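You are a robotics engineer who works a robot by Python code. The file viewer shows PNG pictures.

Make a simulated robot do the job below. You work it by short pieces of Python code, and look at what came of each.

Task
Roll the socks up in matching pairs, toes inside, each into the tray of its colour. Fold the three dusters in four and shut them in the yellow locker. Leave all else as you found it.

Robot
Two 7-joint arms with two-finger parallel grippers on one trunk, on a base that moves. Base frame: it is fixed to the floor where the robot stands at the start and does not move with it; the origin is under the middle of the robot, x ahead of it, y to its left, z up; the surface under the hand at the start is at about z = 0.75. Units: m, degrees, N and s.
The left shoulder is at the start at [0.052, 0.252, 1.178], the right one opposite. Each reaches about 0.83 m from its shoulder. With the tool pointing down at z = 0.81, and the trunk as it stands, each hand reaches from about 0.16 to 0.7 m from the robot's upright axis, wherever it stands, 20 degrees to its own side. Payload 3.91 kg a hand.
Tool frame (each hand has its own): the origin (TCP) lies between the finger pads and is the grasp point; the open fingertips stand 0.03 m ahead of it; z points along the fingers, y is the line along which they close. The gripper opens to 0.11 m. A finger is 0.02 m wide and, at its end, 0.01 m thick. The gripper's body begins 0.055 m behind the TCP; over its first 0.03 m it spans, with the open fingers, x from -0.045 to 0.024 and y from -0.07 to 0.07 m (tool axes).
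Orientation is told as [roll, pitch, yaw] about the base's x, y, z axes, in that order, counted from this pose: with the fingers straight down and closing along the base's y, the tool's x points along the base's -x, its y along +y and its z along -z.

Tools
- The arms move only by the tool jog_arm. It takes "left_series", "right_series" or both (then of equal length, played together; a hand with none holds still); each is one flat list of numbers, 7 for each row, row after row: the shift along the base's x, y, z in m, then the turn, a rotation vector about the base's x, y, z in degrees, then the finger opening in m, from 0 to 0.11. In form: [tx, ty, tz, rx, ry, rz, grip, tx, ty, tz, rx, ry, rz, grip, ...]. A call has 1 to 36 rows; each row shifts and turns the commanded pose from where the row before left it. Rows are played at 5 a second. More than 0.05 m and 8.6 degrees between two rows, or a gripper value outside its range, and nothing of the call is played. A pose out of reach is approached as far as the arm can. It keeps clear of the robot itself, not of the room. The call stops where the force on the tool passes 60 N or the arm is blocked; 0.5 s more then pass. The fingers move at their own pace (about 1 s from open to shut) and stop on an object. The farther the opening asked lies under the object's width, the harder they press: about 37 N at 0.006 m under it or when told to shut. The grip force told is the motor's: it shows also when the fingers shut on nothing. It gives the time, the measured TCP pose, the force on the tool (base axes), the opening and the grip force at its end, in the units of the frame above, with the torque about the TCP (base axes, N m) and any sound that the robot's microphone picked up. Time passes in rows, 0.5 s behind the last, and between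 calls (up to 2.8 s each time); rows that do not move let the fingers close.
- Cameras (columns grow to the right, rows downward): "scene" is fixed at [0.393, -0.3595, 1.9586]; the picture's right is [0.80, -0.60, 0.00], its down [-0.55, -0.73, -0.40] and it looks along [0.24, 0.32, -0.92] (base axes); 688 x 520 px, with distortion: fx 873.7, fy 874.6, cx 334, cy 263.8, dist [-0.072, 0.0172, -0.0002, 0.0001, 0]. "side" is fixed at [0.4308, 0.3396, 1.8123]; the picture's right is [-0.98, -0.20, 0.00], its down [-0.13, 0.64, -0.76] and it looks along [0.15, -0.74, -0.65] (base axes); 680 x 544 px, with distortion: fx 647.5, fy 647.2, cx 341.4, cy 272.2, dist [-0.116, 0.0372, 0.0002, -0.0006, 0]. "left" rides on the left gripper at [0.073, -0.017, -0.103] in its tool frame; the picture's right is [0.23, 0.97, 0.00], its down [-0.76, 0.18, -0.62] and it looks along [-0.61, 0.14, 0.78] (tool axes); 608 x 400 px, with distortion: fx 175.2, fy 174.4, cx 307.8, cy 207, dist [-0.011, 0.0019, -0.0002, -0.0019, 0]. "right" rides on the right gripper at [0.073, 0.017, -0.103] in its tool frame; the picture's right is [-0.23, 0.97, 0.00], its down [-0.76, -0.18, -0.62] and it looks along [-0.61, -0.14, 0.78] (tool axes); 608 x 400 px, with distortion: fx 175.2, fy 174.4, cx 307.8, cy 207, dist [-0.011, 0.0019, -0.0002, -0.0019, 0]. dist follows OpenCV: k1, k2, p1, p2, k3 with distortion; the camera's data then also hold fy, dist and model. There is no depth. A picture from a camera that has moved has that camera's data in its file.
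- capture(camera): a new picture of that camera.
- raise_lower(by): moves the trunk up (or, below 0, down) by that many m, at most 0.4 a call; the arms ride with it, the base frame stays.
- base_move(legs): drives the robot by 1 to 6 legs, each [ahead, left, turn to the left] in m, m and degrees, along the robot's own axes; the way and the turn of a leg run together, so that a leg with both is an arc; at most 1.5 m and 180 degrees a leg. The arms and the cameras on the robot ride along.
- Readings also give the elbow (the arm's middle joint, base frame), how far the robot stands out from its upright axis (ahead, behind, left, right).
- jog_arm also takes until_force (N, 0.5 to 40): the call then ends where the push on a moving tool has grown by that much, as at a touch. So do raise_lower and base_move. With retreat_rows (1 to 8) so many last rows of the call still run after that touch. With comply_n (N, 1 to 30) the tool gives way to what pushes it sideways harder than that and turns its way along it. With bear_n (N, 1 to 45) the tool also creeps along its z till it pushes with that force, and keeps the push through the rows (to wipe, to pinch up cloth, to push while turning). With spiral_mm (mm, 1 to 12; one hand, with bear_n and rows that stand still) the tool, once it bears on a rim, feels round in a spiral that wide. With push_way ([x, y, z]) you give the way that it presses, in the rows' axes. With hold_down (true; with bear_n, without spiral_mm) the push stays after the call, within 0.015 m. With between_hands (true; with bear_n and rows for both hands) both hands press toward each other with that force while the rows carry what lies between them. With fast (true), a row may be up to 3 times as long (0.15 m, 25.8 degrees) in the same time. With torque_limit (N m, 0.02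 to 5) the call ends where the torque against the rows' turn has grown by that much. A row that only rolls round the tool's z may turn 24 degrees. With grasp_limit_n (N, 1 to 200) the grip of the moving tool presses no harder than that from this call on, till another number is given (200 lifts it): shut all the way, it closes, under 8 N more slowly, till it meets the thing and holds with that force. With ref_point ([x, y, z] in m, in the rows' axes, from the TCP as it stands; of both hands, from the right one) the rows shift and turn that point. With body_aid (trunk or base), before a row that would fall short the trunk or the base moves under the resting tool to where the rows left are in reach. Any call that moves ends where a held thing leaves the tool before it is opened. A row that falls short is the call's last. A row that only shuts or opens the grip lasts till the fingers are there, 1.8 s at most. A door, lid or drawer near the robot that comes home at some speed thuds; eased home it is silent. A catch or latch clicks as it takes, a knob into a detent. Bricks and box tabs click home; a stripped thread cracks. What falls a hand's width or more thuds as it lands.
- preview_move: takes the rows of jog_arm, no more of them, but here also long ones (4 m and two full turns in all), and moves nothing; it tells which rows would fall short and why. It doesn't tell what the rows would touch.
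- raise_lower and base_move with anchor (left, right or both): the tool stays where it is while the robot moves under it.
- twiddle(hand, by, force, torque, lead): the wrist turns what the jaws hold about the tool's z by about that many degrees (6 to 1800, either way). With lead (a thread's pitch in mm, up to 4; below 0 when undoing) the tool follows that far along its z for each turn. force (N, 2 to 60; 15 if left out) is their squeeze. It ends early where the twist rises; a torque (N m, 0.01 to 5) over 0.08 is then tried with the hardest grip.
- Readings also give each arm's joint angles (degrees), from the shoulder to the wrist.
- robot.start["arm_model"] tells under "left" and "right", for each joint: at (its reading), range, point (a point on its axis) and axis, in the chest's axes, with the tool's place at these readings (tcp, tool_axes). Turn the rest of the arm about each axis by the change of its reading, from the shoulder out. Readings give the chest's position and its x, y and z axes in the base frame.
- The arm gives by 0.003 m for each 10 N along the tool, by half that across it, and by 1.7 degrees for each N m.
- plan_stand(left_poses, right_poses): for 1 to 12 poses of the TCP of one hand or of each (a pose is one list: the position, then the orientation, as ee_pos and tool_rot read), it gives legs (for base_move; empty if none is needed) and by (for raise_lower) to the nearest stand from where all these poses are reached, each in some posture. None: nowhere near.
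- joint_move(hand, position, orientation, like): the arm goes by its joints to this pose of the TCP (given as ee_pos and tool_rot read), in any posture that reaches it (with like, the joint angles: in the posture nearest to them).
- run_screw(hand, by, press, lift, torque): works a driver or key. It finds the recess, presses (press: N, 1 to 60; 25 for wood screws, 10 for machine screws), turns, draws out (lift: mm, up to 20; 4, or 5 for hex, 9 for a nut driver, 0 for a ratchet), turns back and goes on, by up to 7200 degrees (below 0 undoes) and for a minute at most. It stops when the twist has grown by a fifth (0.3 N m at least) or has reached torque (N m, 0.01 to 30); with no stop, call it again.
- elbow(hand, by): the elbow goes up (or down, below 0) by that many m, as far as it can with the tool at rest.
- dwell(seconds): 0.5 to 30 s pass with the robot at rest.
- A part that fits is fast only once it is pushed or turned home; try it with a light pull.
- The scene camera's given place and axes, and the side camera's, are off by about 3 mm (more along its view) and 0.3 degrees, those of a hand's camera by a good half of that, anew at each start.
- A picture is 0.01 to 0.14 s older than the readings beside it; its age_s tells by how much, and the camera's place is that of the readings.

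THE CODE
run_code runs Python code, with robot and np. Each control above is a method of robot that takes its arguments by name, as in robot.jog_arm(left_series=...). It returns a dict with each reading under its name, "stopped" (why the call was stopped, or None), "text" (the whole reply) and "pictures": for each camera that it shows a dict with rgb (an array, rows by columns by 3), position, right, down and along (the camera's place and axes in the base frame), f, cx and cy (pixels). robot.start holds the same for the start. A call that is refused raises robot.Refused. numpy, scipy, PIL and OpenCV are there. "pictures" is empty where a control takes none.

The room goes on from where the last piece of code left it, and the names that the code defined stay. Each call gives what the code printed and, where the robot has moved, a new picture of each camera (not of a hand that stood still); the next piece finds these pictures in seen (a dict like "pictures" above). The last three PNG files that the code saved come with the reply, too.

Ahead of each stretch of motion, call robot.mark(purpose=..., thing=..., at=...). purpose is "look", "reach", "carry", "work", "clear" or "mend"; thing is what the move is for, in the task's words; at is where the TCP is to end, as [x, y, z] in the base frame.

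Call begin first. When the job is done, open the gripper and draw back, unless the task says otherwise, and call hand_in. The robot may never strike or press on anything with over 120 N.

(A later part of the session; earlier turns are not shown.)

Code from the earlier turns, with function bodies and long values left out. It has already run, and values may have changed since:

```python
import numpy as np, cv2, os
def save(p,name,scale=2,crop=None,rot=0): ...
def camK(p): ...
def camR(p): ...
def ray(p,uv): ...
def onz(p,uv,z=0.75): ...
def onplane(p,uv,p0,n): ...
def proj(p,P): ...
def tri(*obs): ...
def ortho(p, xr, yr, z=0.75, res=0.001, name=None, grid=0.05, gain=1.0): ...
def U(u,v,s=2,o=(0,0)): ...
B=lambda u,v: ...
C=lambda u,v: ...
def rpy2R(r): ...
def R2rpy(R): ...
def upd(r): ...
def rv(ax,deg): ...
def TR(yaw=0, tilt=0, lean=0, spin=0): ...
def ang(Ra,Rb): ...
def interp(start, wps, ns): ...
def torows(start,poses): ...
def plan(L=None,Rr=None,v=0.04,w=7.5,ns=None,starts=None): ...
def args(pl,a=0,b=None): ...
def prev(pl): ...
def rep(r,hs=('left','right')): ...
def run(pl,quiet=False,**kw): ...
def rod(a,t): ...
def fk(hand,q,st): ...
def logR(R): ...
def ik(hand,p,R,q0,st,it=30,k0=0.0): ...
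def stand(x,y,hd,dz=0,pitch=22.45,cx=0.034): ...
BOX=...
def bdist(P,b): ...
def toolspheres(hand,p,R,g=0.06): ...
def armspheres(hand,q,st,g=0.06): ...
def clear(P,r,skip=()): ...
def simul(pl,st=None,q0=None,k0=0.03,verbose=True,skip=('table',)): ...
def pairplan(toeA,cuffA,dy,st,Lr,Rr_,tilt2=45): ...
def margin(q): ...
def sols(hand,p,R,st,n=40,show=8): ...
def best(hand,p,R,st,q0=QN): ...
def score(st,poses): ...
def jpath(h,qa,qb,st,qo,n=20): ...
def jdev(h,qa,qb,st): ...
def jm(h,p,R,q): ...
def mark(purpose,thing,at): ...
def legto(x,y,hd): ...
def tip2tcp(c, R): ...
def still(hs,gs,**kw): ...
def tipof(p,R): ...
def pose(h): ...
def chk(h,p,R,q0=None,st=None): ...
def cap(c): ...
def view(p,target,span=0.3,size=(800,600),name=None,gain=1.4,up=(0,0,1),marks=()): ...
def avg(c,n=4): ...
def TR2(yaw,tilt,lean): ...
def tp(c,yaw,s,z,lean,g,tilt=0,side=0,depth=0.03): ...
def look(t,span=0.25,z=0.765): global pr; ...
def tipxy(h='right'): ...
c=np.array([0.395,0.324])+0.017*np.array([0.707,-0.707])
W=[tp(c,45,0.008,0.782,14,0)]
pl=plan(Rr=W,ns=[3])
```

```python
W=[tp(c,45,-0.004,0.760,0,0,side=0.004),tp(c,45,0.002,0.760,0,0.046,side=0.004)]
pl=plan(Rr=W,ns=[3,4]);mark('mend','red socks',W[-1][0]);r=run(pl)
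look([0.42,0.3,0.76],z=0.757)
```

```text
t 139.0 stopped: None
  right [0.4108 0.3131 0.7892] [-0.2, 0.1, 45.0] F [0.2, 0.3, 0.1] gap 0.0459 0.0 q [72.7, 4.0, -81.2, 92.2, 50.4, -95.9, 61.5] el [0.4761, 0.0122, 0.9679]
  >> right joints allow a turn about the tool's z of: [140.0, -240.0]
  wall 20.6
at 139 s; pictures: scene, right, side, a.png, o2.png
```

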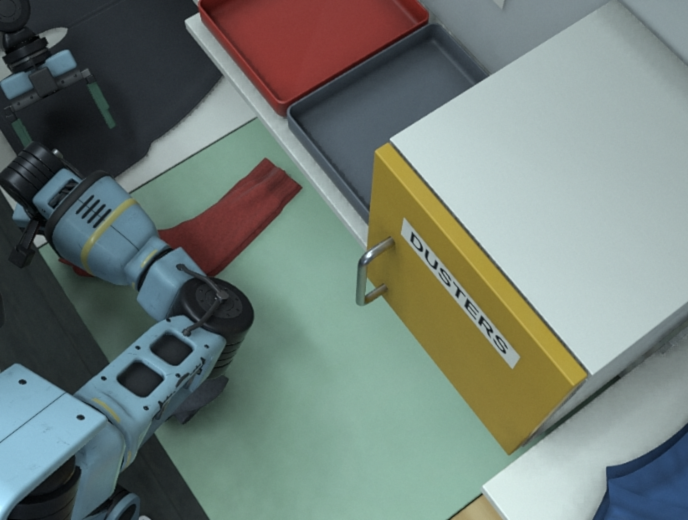

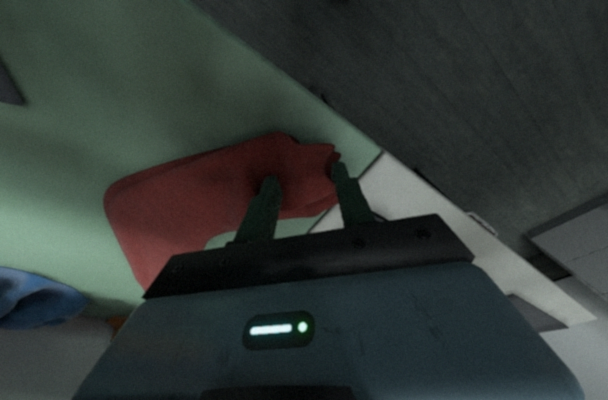

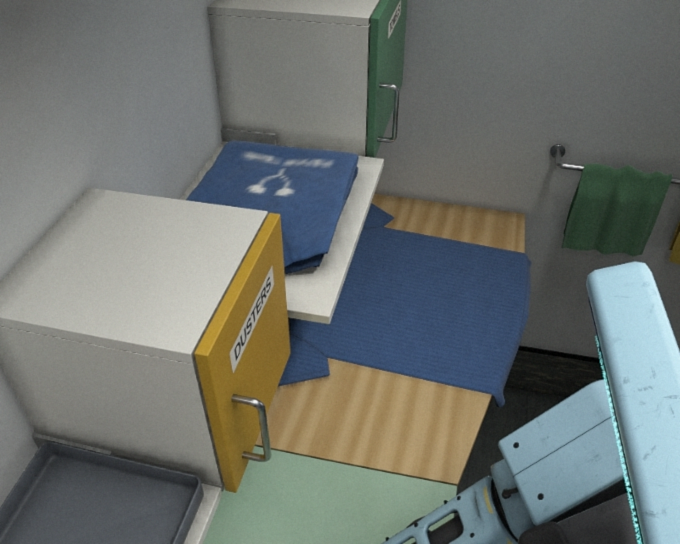

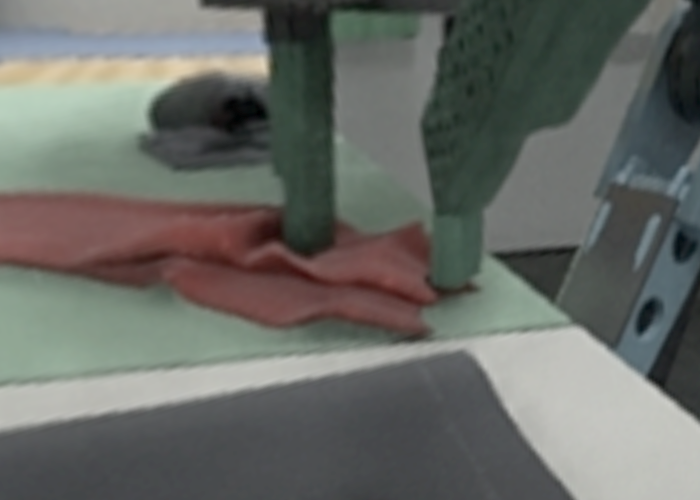

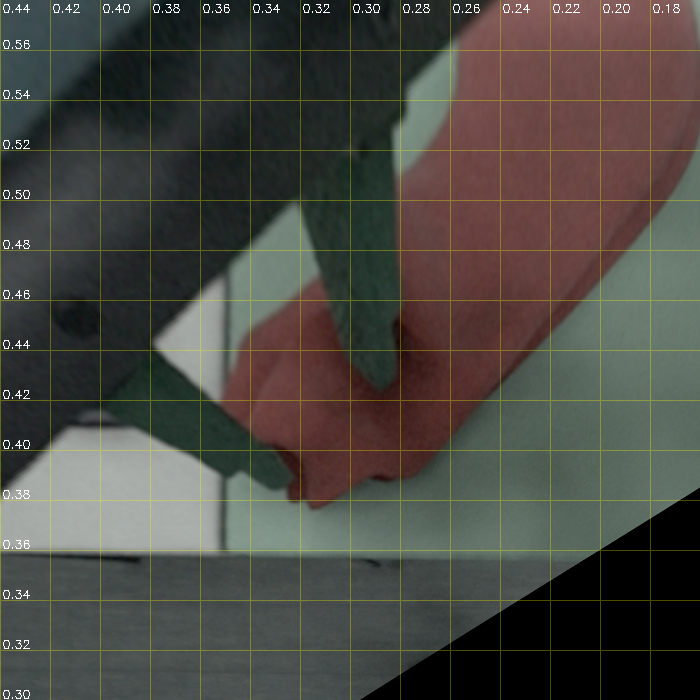

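```python
W=[tp(c,45,0.004,0.757,-4,0.046,side=0.004)]
pl=plan(Rr=W,ns=[1]);mark('mend','red socks',W[-1][0])
pl['rows']['right']=np.r_[pl['rows']['right'],[[0,0,0,0,0,0,g] for g in[0.046]*3+[0.038,0.03,0.022,0.014,0.006,0,0]]]
r=run(pl,bear_n=7)
view(avg('left',2),[0.42,0.3,0.77],0.2,name='a.png',size=(700,500));view(avg('right',3),[0.41,0.31,0.77],0.16,name='b.png',size=(700,500),gain=1.7)
```

```text
t 147.2 stopped: None
  right [0.4118 0.3144 0.7841] [-4.3, -0.4, 45.0] F [1.2, 0.2, 6.8] gap 0.0062 10.6 q [73.2, 2.0, -83.0, 90.2, 48.3, -97.9, 62.4] el [0.472, 0.023, 0.97]
  >> right joints allow a turn about the tool's z of: [140.0, -250.0]
  wall 124.6
at 147 s; pictures: scene, right, side, a.png, b.png
```

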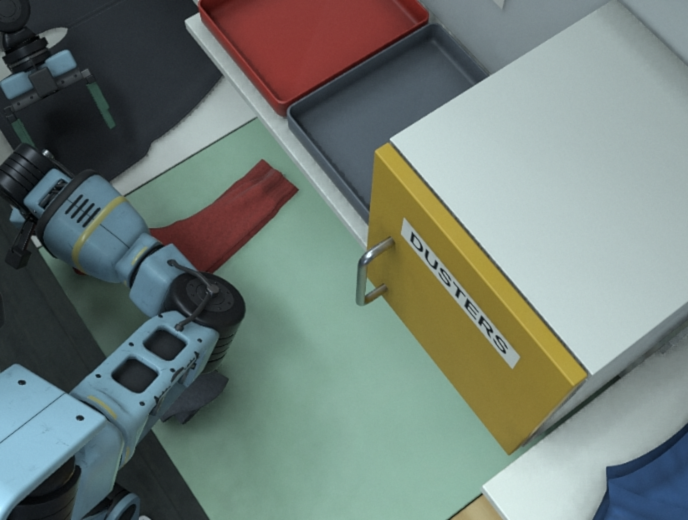

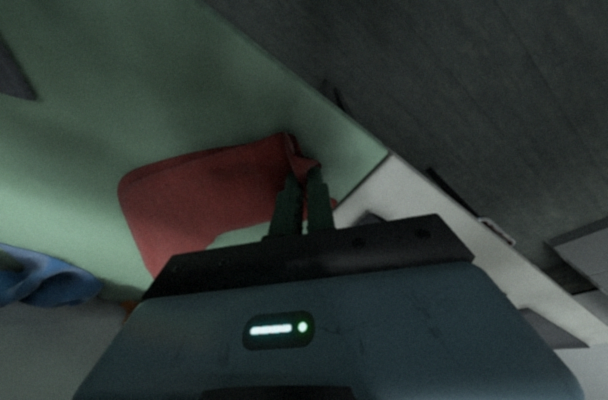

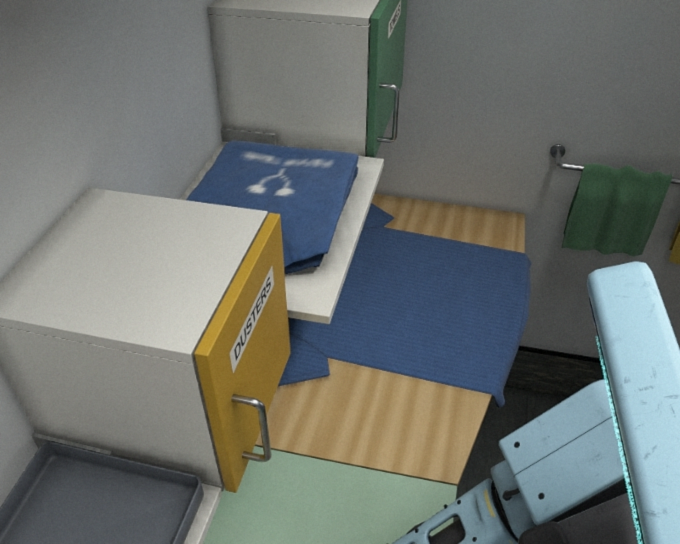

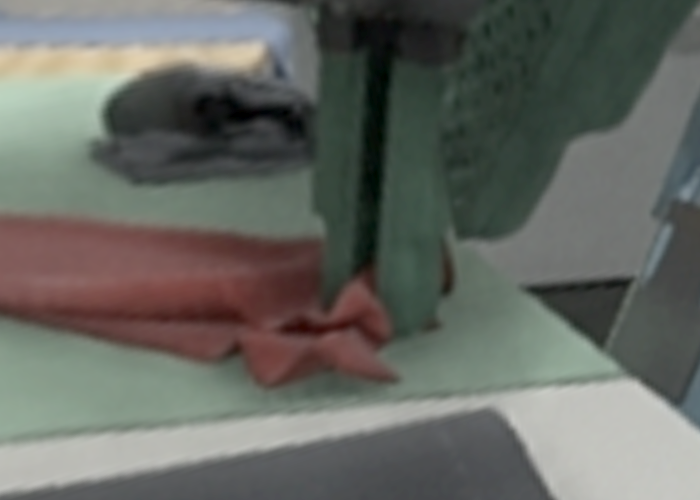

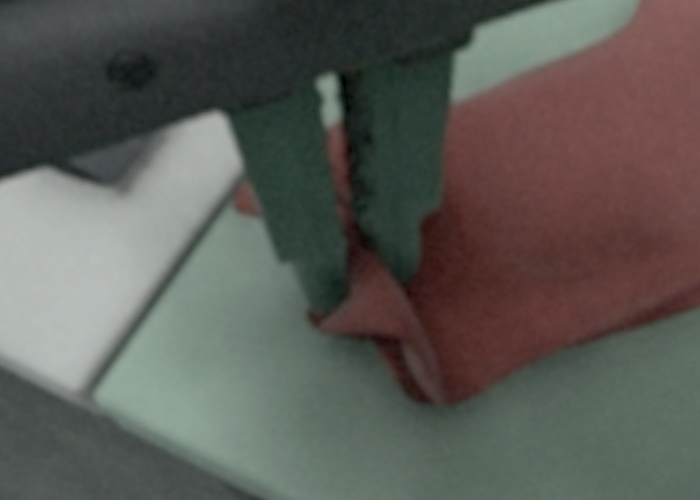

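```python
c=tipxy();print(c)
W=[tp(c,45,0.004,0.778,12,0),tp(c,45,0.026,0.787,35,0),tp(c,45,0.052,0.775,57,0)]
pl=plan(Rr=W,ns=[3,3,3]);simul(pl)
mark('work','red socks',W[-1][0]);r=run(pl)
def look2(t):
    view(avg('left',2),t,0.2,name='a.png',size=(700,500));view(avg('right',3),t,0.16,name='b.png',size=(700,500),gain=1.7)
look2([0.445,0.28,0.77])
```

```text
[0.41353822 0.31295714]
2 right [ 72.  11. -76.  98.  57. -88.  57.] el [ 0.49 -0.03  0.97]
5 right [ 64.  22. -66.  98.  73. -74.  40.] el [ 0.48 -0.1   0.95]
8 right [ 55.  25. -56.  87.  96. -69.  13.] el [ 0.46 -0.14  0.93]
{'right err': (np.float64(0.0), 8), 'right room': (0.098, 'shelf', 7), 'right table': (0.017, 8), 'arms': (0.072, 0)}
t 149.5 stopped: None
  right [0.4684 0.2574 0.7903] [57.2, 0.3, 45.6] F [1.8, -0.1, 1.4] gap 0.0045 36.7 q [53.6, 24.1, -52.3, 86.5, 93.9, -71.5, 12.2] el [0.449, -0.1311, 0.9191]
  >> right joints allow a turn about the tool's z of: [160.0, -180.0]
  wall 29.2
at 150 s; pictures: scene, right, side, a.png, b.png
```

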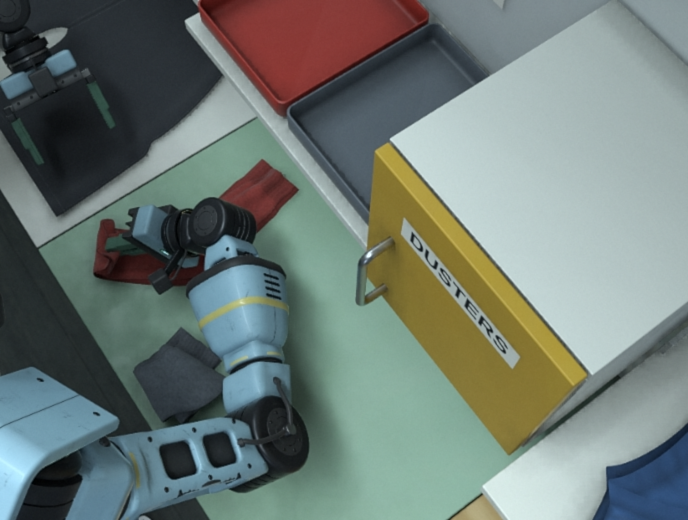

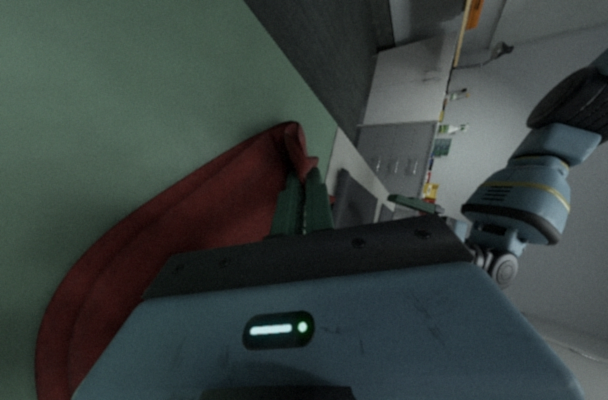

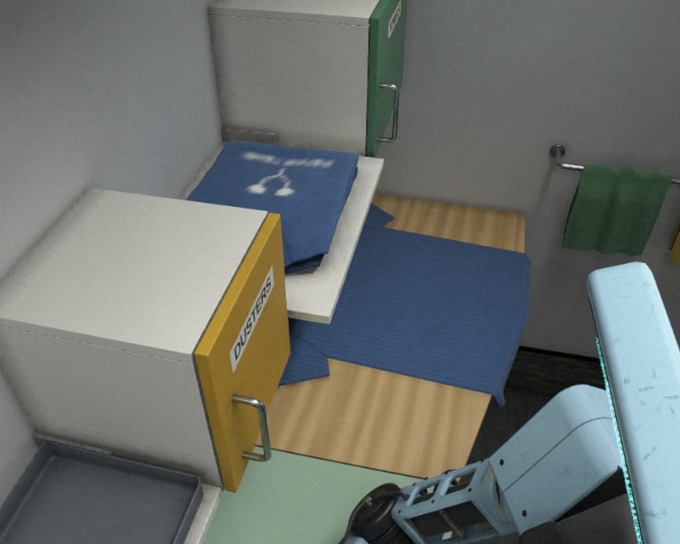

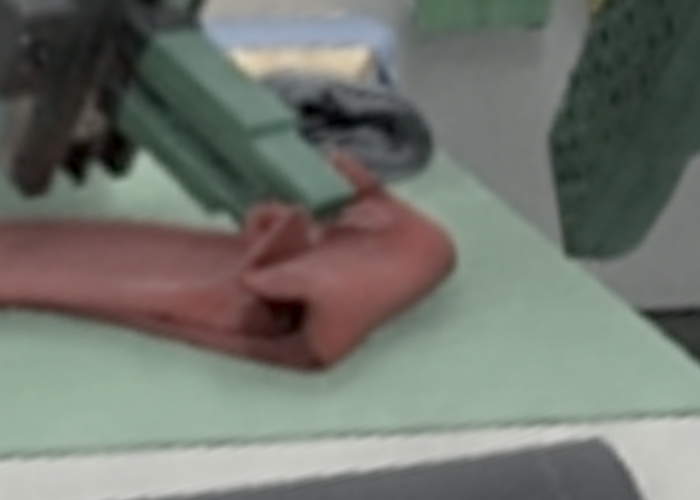

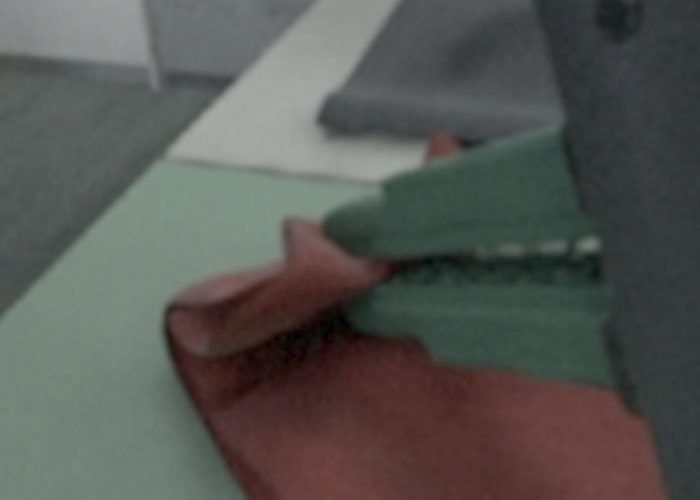

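```python
c2=tipxy()
W=[tp(c2,45,0.002,0.772,56,0),tp(c2,45,0.002,0.775,56,0.02),tp(c2,45,0.026,0.785,50,0.026,5),tp(c2,45,0.005,0.802,20,0.04,14,side=-0.008),tp(c2,45,-0.015,0.802,-4,0.045,12,side=-0.01)]
pl=plan(Rr=W,ns=[1,3,2,4,3]);simul(pl)
mark('work','red socks',W[-1][0]);r=run(pl)
look([0.45,0.27,0.765],0.2,z=0.762)
```

```text
0 right [ 54.  25. -53.  87.  93. -71.  13.] el [ 0.45 -0.13  0.92]
3 right [ 54.  25. -52.  88.  92. -71.  14.] el [ 0.45 -0.13  0.92]
5 right [ 54.  30. -52.  96.  86. -68.  21.] el [ 0.45 -0.16  0.93]
9 right [ 62.  26. -66. 115.  49. -80.  55.] el [ 0.48 -0.13  0.95]
12 right [  72.   12.  -80.  110.   39. -102.   65.] el [ 0.49 -0.03  0.97]
{'right err': (np.float64(0.0), 12), 'right room': (0.089, 'shelf', 5), 'right table': (0.016, 0), 'arms': (0.122, 12)}
t 153.0 stopped: None
  right [0.4265 0.276  0.8309] [-4.0, -12.2, 45.8] F [0.7, 0.0, -0.2] gap 0.0462 0.0 q [69.4, 11.3, -77.5, 110.1, 37.1, -103.3, 63.5] el [0.4811, -0.032, 0.956]
  >> right joints allow a turn about the tool's z of: [150.0, -270.0]
  wall 24.4
at 153 s; pictures: scene, right, side, a.png, o2.png
```

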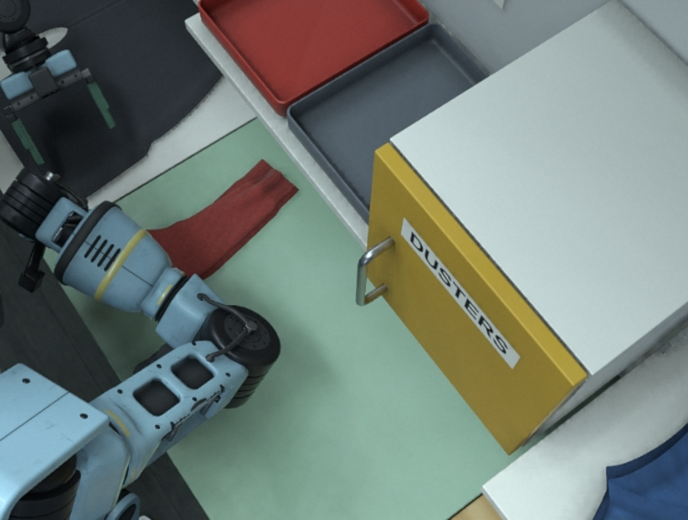

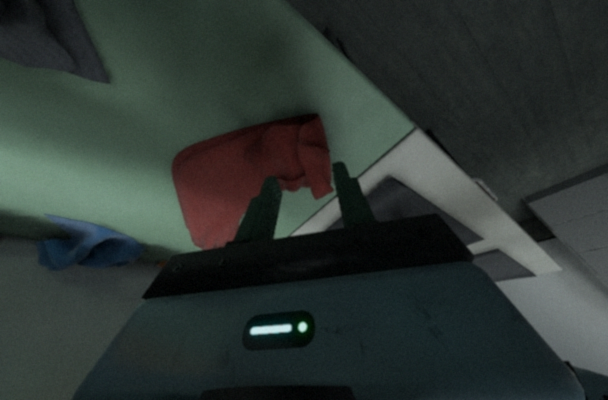

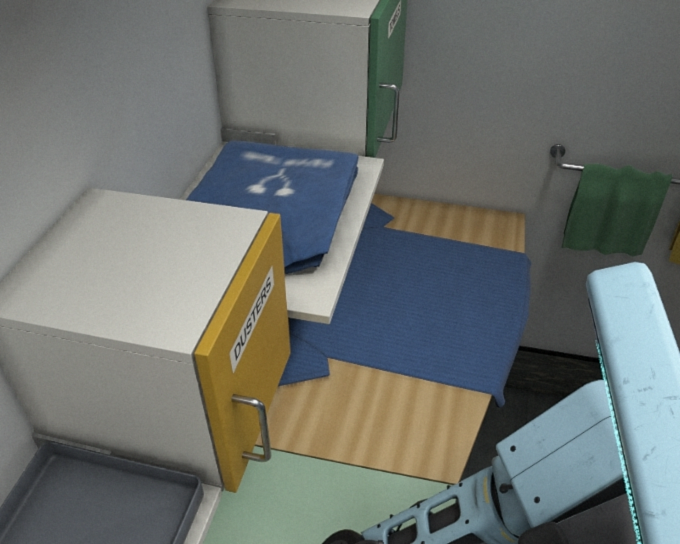

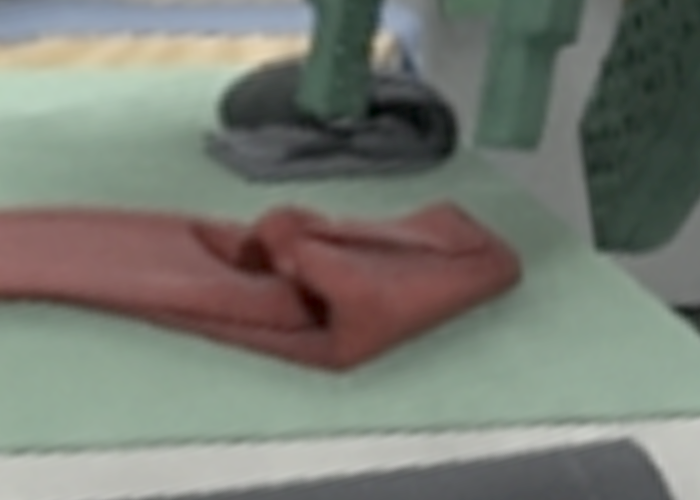

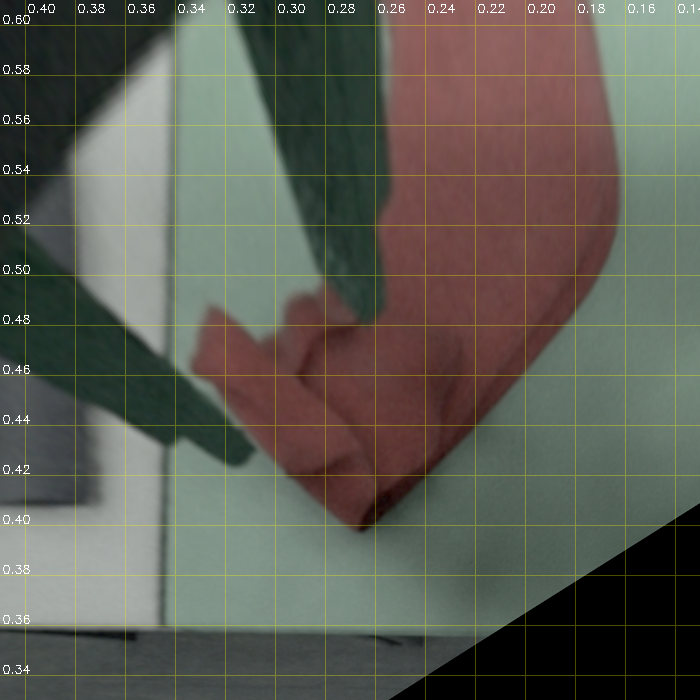

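```python
c=np.array([0.429,0.297])
W=[tp(c,46,0.012,0.785,-18,0.044,10),tp(c,46,0.017,0.7625,-18,0.044,10),tp(c,46,0.012,0.760,-18,0.014,10),tp(c,46,0.011,0.760,-18,0.0,10),
   tp(c,46,0.012,0.779,0,0,10),tp(c,47,0.03,0.789,30,0,10),tp(c,49,0.056,0.779,61,0,6)]
pl=plan(Rr=W,ns=[2,2,4,3,3,4,4]);simul(pl)
mark('work','red socks',W[-1][0]);r=run(pl)
look2([0.465,0.26,0.77])
```

```text
1 right [  75.    3.  -87.   99.   36. -109.   65.] el [0.48 0.02 0.98]
3 right [  75.    4.  -90.   97.   37. -105.   66.] el [0.48 0.02 0.98]
7 right [  77.    3.  -93.   96.   39. -103.   68.] el [0.48 0.02 0.99]
10 right [  79.    2.  -94.   96.   41. -102.   70.] el [0.49 0.03 0.99]
13 right [ 78.  13. -86. 105.  47. -90.  67.] el [ 0.51 -0.03  0.99]
17 right [ 69.  29. -73. 107.  66. -65.  47.] el [ 0.5  -0.13  0.97]
21 right [ 58.  30. -60.  85. 107. -64.   4.] el [ 0.47 -0.16  0.94]
{'right err': (np.float64(0.0), 21), 'right room': (0.075, 'handle', 15), 'right table': (0.012, 21), 'arms': (0.089, 6)}
t 163.1 stopped: None
  right [0.4887 0.2404 0.7934] [61.1, -2.8, 43.6] F [1.9, 0.1, 1.6] gap 0.005 36.9 q [54.4, 28.3, -53.7, 85.4, 102.2, -67.5, 4.9] el [0.4563, -0.152, 0.9292]
  >> right joints allow a turn about the tool's z of: [170.0, -170.0]
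  wall 109.2
at 163 s; pictures: scene, right, side, a.png, b.png
```

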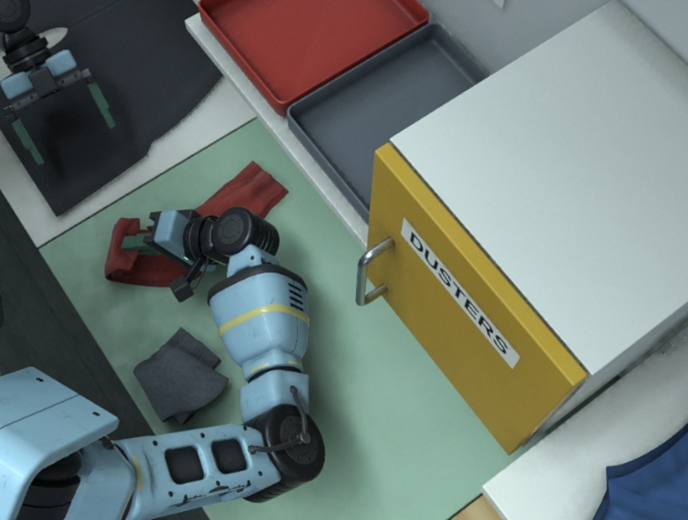

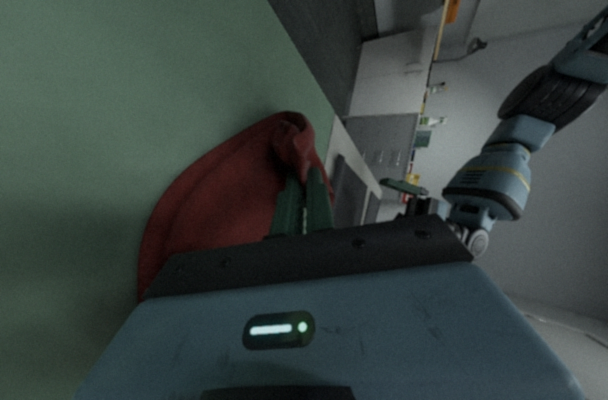

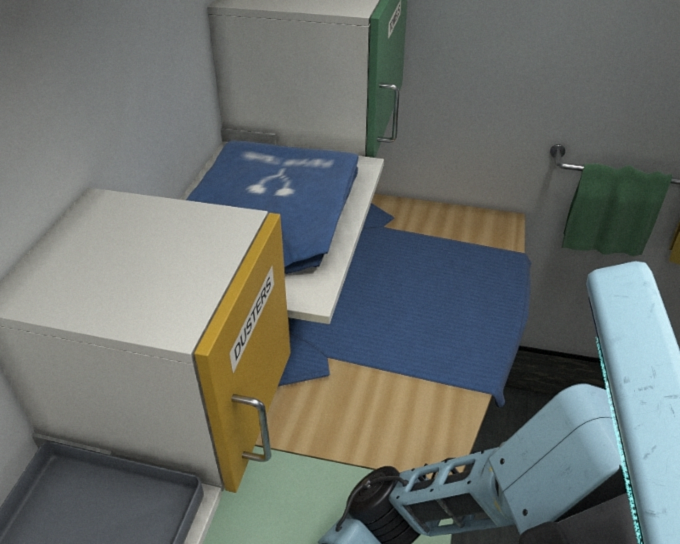

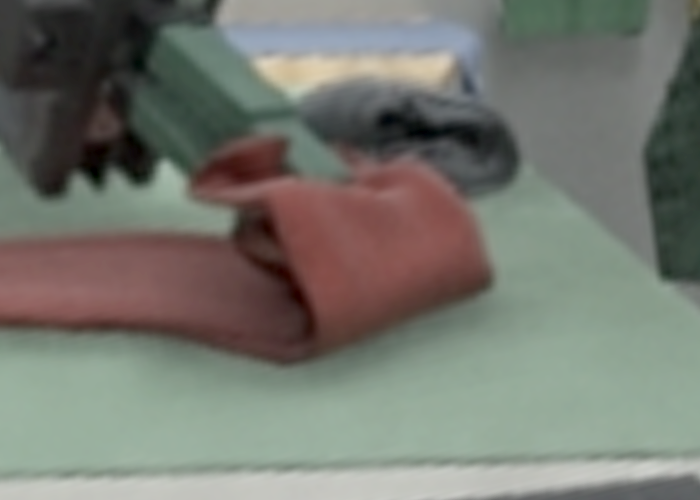

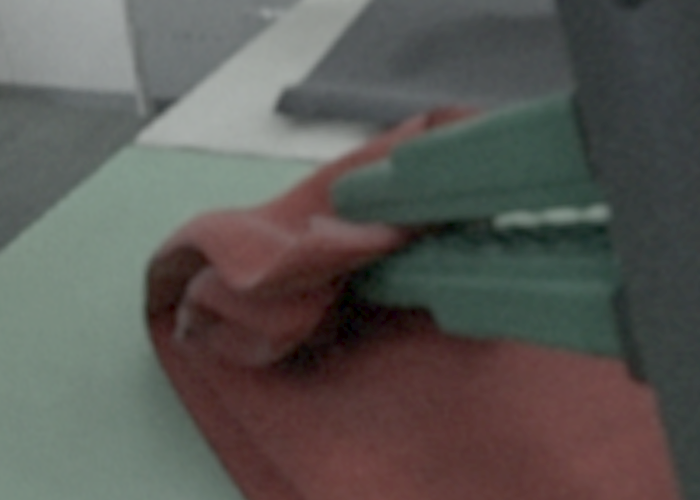

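```python
c2=tipxy()
W=[tp(c2,49,0.003,0.775,59,0,6),tp(c2,49,0.003,0.777,59,0.02,6),tp(c2,49,0.027,0.788,53,0.028,10),tp(c2,47,0.005,0.806,20,0.044,16,side=-0.008),tp(c2,47,-0.015,0.806,-4,0.05,12,side=-0.01)]
pl=plan(Rr=W,ns=[1,3,2,4,3]);simul(pl,verbose=False)
mark('work','red socks',W[-1][0]);r=run(pl)
look([0.47,0.25,0.765],0.2,z=0.764)
```

```text
{'right err': (np.float64(0.0), 12), 'right room': (0.074, 'shelf', 6), 'right table': (0.012, 0), 'arms': (0.135, 12)}
t 166.5 stopped: None
  right [0.4475 0.2598 0.8356] [-4.1, -12.1, 47.9] F [0.4, 0.2, 0.1] gap 0.0484 0.1 q [73.0, 15.9, -79.0, 111.9, 41.2, -100.0, 61.9] el [0.501, -0.0519, 0.9749]
  >> right joints allow a turn about the tool's z of: [140.0, -270.0]
  wall 27.4
at 166 s; pictures: scene, right, side, a.png, o2.png
```

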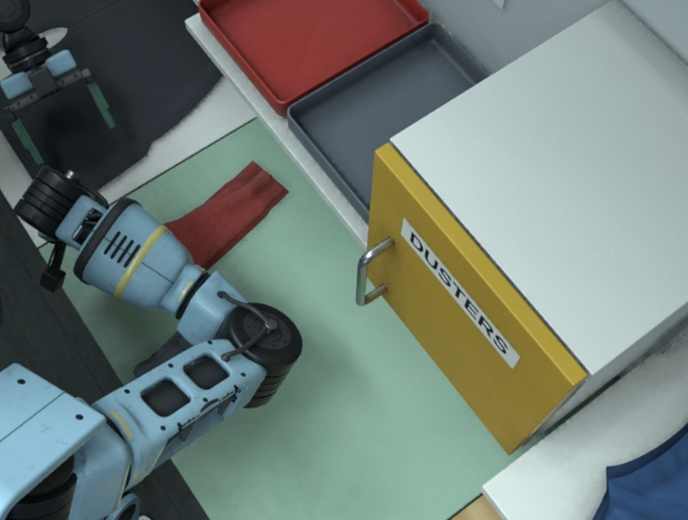

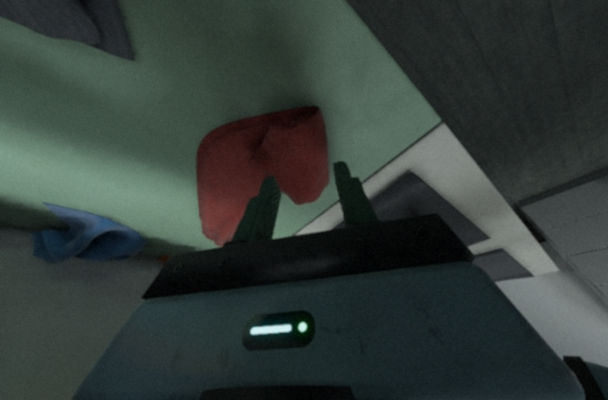

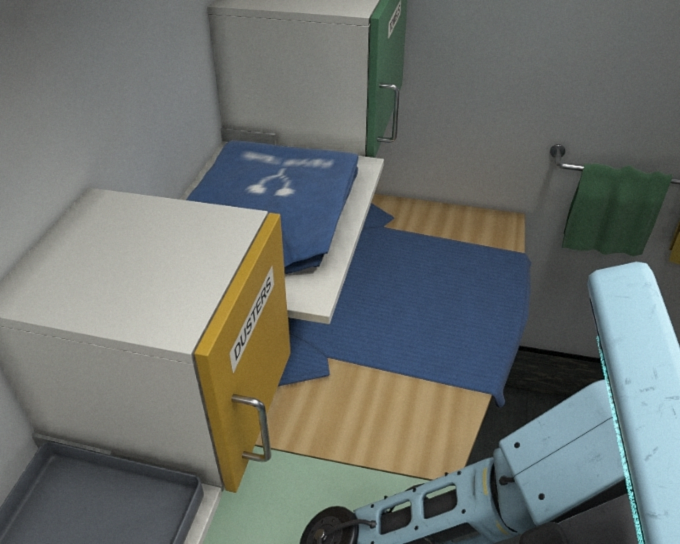

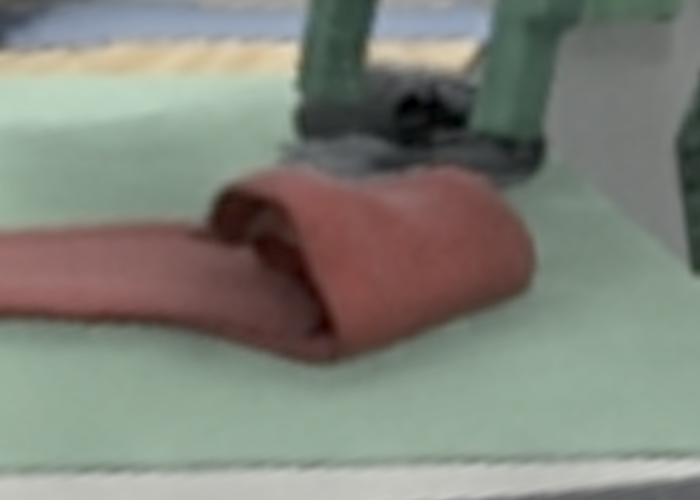

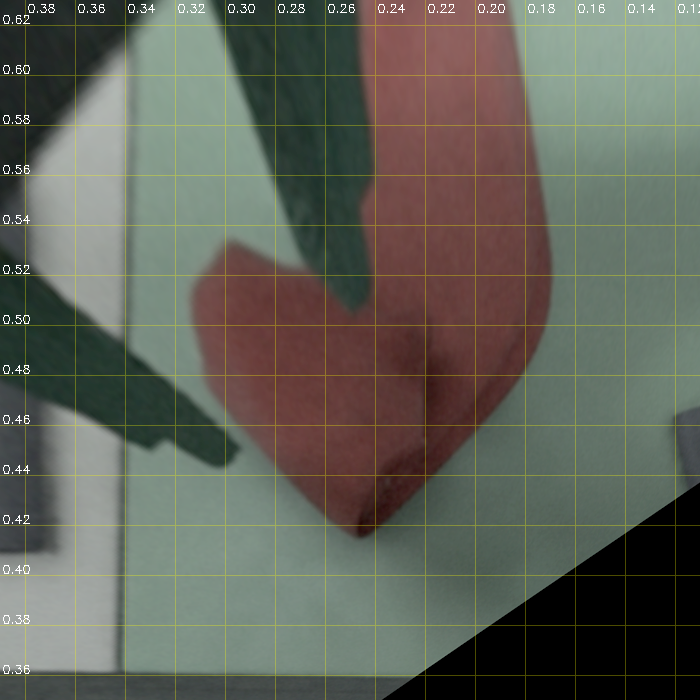

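```python
c=np.array([0.446,0.275])
W=[tp(c,46,0.017,0.79,-20,0.054,12),tp(c,46,0.021,0.7655,-20,0.054,12),tp(c,46,0.018,0.762,-20,0.016,12),tp(c,46,0.017,0.762,-20,0.0,12),
   tp(c,47,0.010,0.781,-2,0,12),tp(c,50,0.026,0.792,30,0,12),tp(c,55,0.052,0.781,62,0,6,side=0.002)]
pl=plan(Rr=W,ns=[2,2,4,3,3,4,5]);simul(pl,verbose=False)
mark('work','red socks',W[-1][0]);r=run(pl)
look2([0.48,0.24,0.772])
```

```text
{'right err': (np.float64(0.0), 22), 'right room': (0.061, 'handle', 14), 'right table': (0.012, 22), 'arms': (0.108, 7)}
t 176.8 stopped: None
  right [0.5097 0.2291 0.7947] [62.3, -2.8, 49.9] F [1.9, -0.1, 1.5] gap 0.0084 37.2 q [60.6, 28.1, -58.2, 77.1, 110.2, -73.6, -4.1] el [0.478, -0.14, 0.9479]
  >> right joints allow a turn about the tool's z of: [200.0, -170.0]
  wall 112.7
at 177 s; pictures: scene, right, side, a.png, b.png
```

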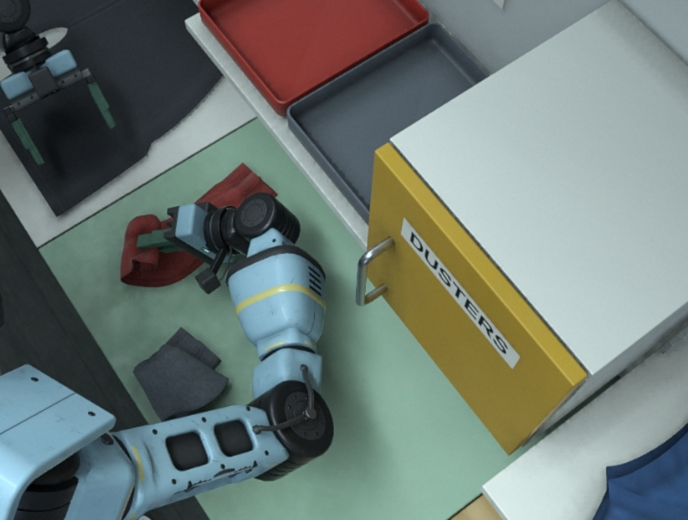

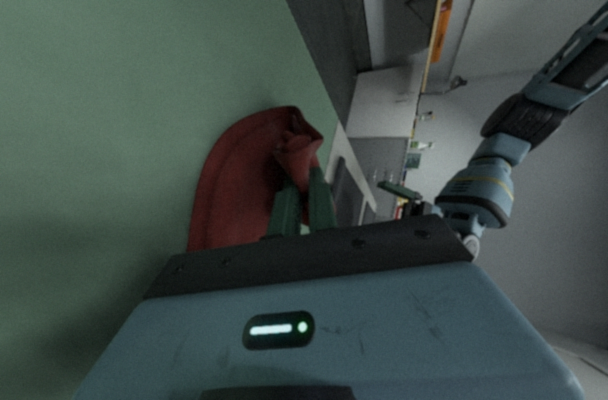

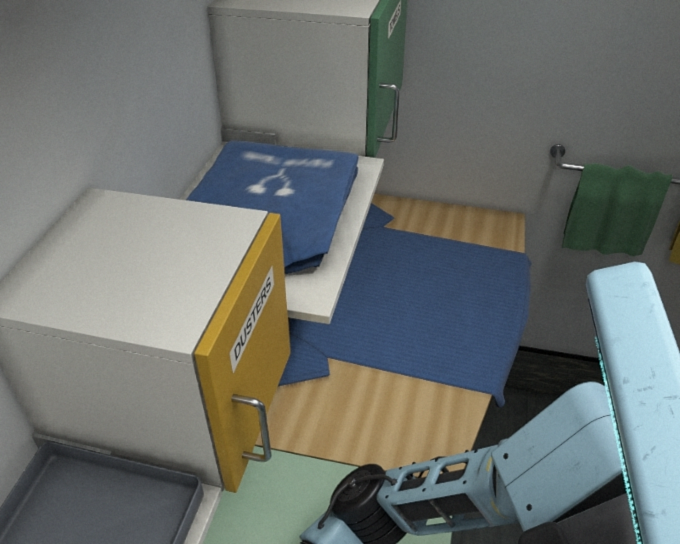

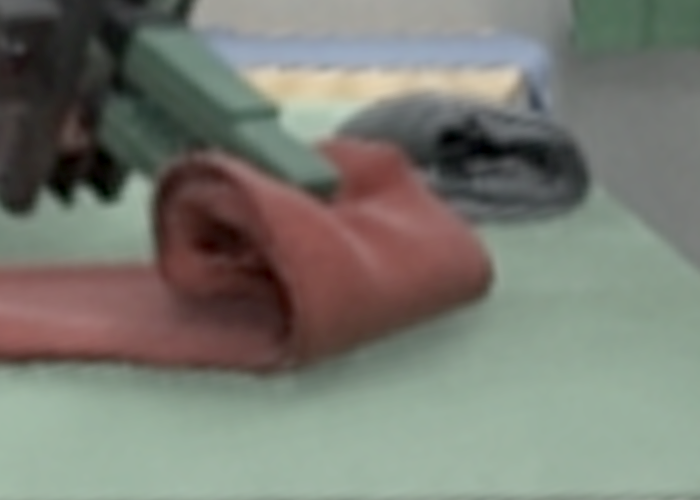

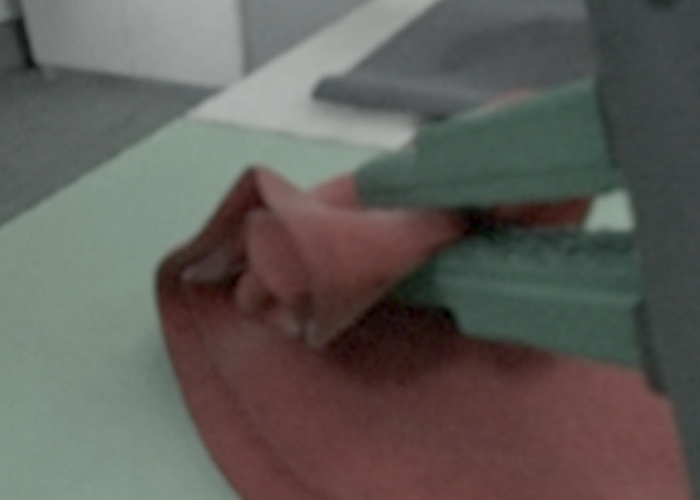

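```python
c2=tipxy()
W=[tp(c2,58,-0.008,0.777,60,0,6),tp(c2,58,-0.008,0.779,60,0.024,6),tp(c2,58,0.018,0.791,54,0.032,10),tp(c2,56,-0.002,0.81,20,0.048,18,side=-0.008),tp(c2,58,-0.02,0.81,-4,0.055,14,side=-0.01)]
pl=plan(Rr=W,ns=[2,3,2,4,3]);simul(pl,verbose=False)
mark('work','red socks',W[-1][0]);r=run(pl)
look([0.48,0.24,0.77],0.2,z=0.768)
```

```text
{'right err': (np.float64(0.0), 14), 'right room': (0.05, 'shelf', 7), 'right table': (0.012, 0), 'arms': (0.159, 14)}
t 180.5 stopped: None
  right [0.4625 0.2442 0.8397] [-4.5, -13.8, 59.0] F [0.6, 0.4, 0.7] gap 0.056 0.0 q [78.3, 21.9, -83.5, 115.3, 44.7, -92.4, 53.5] el [0.5231, -0.0791, 1.0021]
  >> right joints allow a turn about the tool's z of: [170.0, -270.0]
  wall 37.7
at 181 s; pictures: scene, right, side, a.png, o2.png
```

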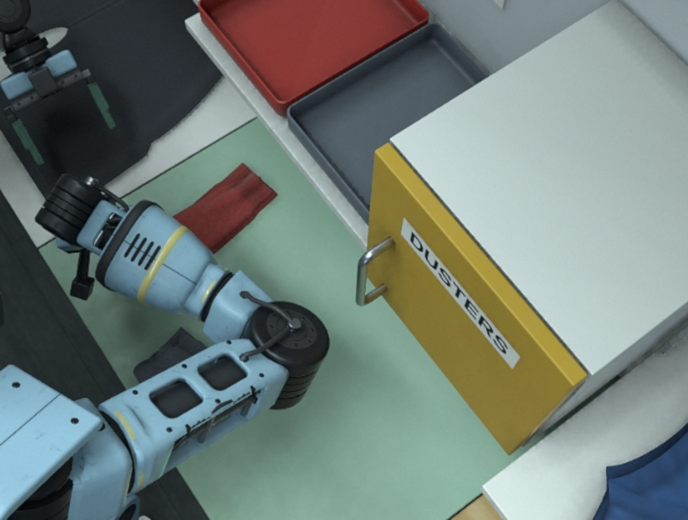

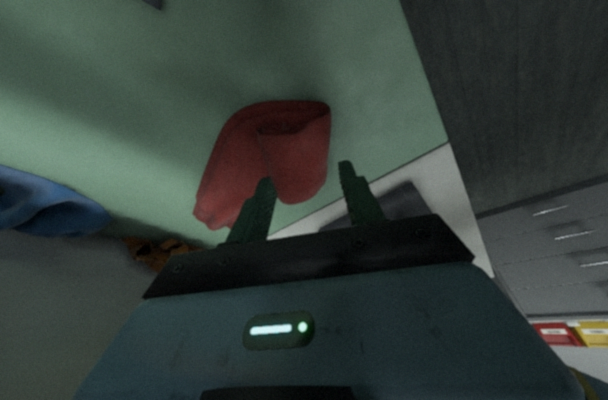

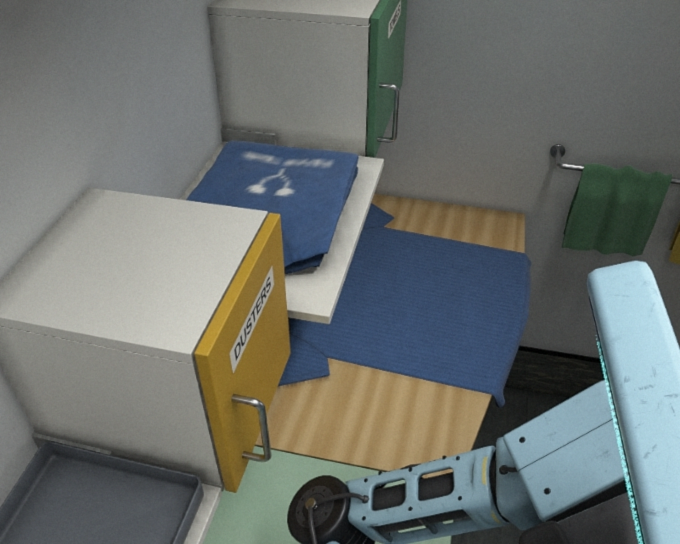

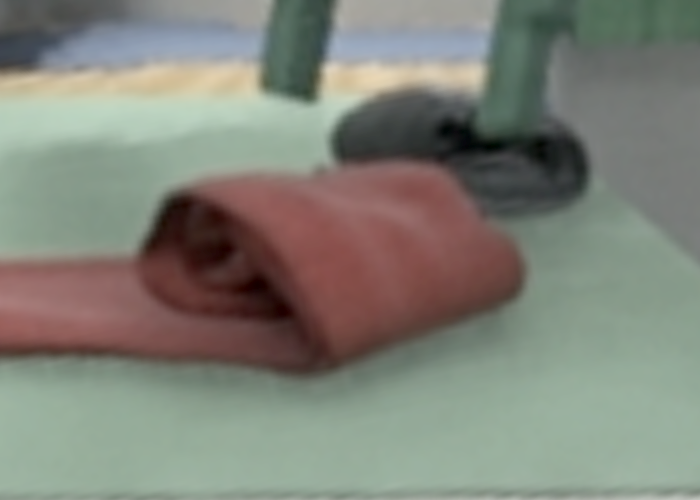

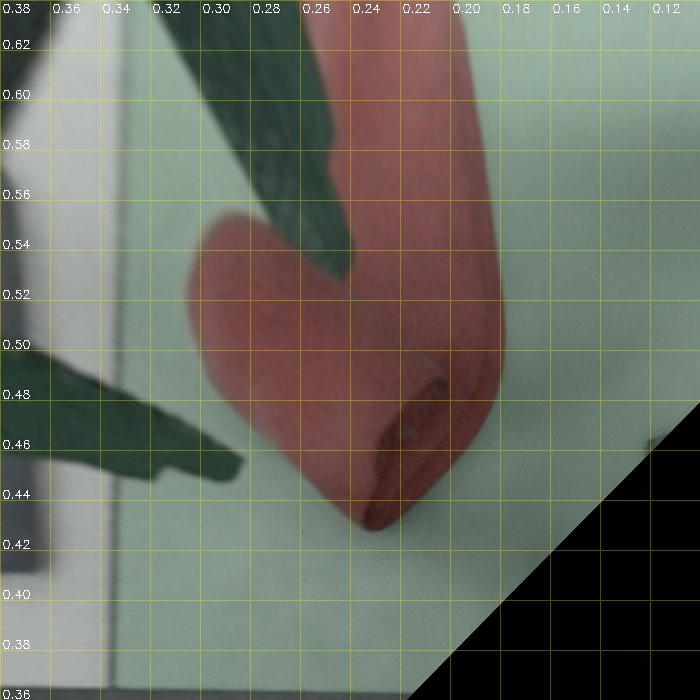

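```python
c=np.array([0.456,0.261])
W1=[tp(c,51,0.018,0.795,-22,0.057,15),tp(c,51,0.022,0.767,-22,0.057,15),tp(c,51,0.019,0.763,-22,0.018,15),tp(c,51,0.018,0.763,-22,0.0,15)]
c3=np.array([0.47,0.249])+0.045*np.array([-0.98,-0.17])
W2=[tp(c3,56,0.0,0.778,-15,0,15),tp(c3,68,0.008,0.793,8,0,18),tp(c3,76,0.028,0.797,35,0,18),tp(c3+0.052*np.array([0.97,-0.24]),90,0,0.784,62,0,10)]
pl=plan(Rr=W1+W2,ns=[3,3,4,3,3,4,4,5]);simul(pl)
mark('work','red socks',W2[-1][0]);r=run(pl)
look2([0.48,0.23,0.775])
```

```text
2 right [  81.   11.  -94.  109.   35. -106.   65.] el [ 0.51 -0.02  1.  ]
5 right [  80.   12.  -97.  106.   34. -102.   65.] el [ 0.51 -0.02  1.  ]
9 right [  80.   11.  -98.  106.   34. -101.   66.] el [ 0.51 -0.02  1.  ]
12 right [  80.   11.  -98.  106.   34. -101.   66.] el [ 0.51 -0.02  1.  ]
15 right [ 80.  14. -98. 116.  36. -99.  67.] el [ 0.51 -0.04  1.  ]
19 right [ 78.  31. -88. 120.  50. -73.  46.] el [ 0.53 -0.13  1.01]
23 right [ 74.  36. -78. 103.  90. -62.   9.] el [ 0.52 -0.16  1.01]
28 right [ 75.  17. -73.  56. 116. -97. -27.] el [ 0.51 -0.05  0.99]
{'right err': (np.float64(0.0), 28), 'right room': (0.046, 'handle', 18), 'right table': (0.015, 28), 'arms': (0.128, 9)}
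t 187.9 stopped: None
  right [0.502  0.2237 0.7972] [62.9, -4.8, 81.3] F [1.7, -0.7, 0.8] gap 0.0084 36.7 q [74.9, 16.7, -73.4, 55.9, 116.6, -96.9, -27.6] el [0.51, -0.0539, 0.9853]
  >> right joints allow a turn about the tool's z of: [210.0, -140.0]
  wall 114.4
at 188 s; pictures: scene, right, side, a.png, b.png
```

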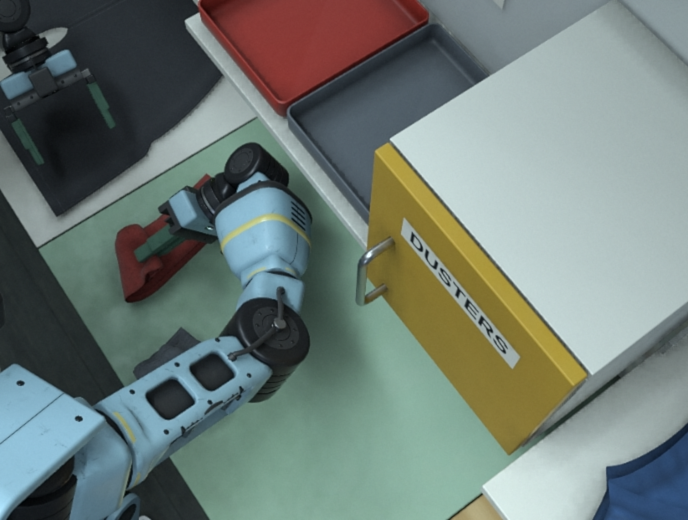

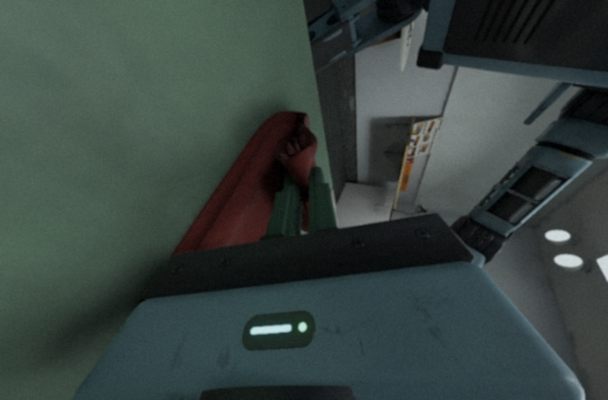

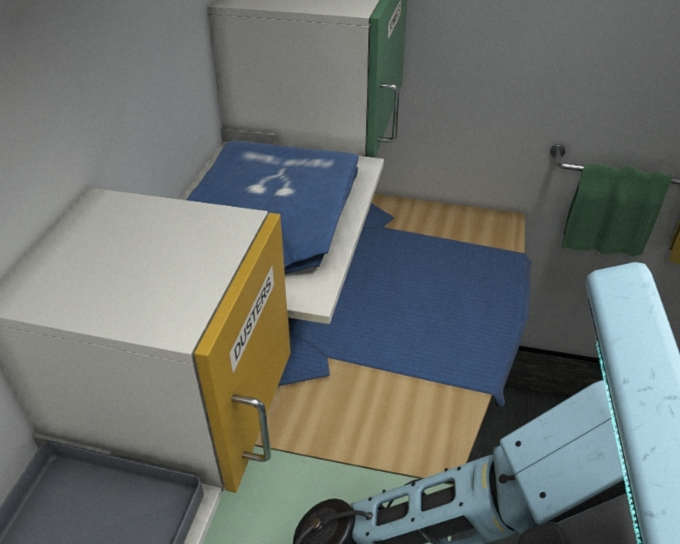

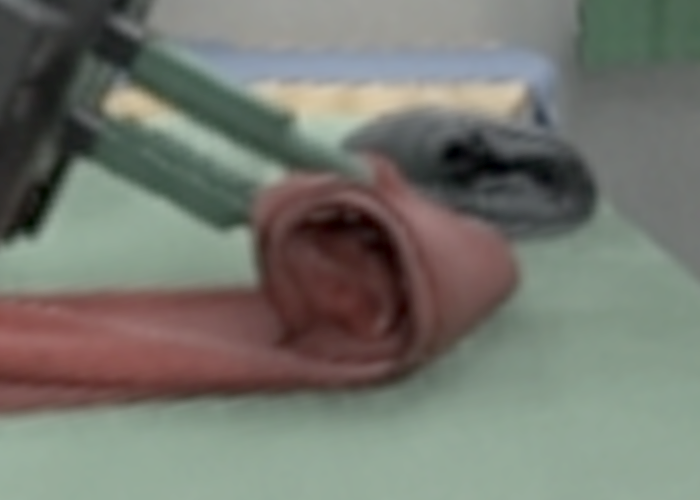

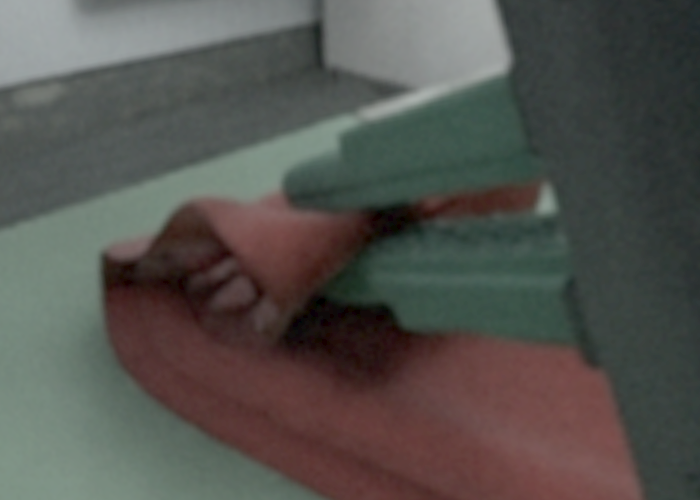

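```python
c2=tipxy()
W=[tp(c2,93,0.0,0.779,60,0,10),tp(c2,93,0.0,0.781,60,0.026,10),tp(c2,89,0.024,0.794,58,0.034,16),tp(c2,82,0.008,0.81,42,0.048,26,side=-0.012),tp(c2,84,-0.012,0.812,20,0.058,25,side=-0.015),tp(c2,90,-0.022,0.812,-4,0.064,20,side=-0.013)]
pl=plan(Rr=W,ns=[1,3,2,3,3,3]);simul(pl,verbose=False)
mark('work','red socks',W[-1][0]);r=run(pl)
look([0.48,0.23,0.77],0.2,z=0.77)
```

```text
{'right err': (np.float64(0.0), 14), 'right room': (0.039, 'shelf', 6), 'right table': (0.013, 0), 'arms': (0.164, 0)}
t 191.8 stopped: None
  right [0.4522 0.2045 0.8405] [-4.7, -20.0, 91.4] F [0.9, 0.2, 0.7] gap 0.0647 0.0 q [79.1, 35.4, -86.5, 125.4, 46.9, -75.5, 22.6] el [0.529, -0.1551, 1.021]
  >> right joints allow a turn about the tool's z of: [210.0, -250.0]
  wall 27.0
at 192 s; pictures: scene, right, side, a.png, o2.png
```

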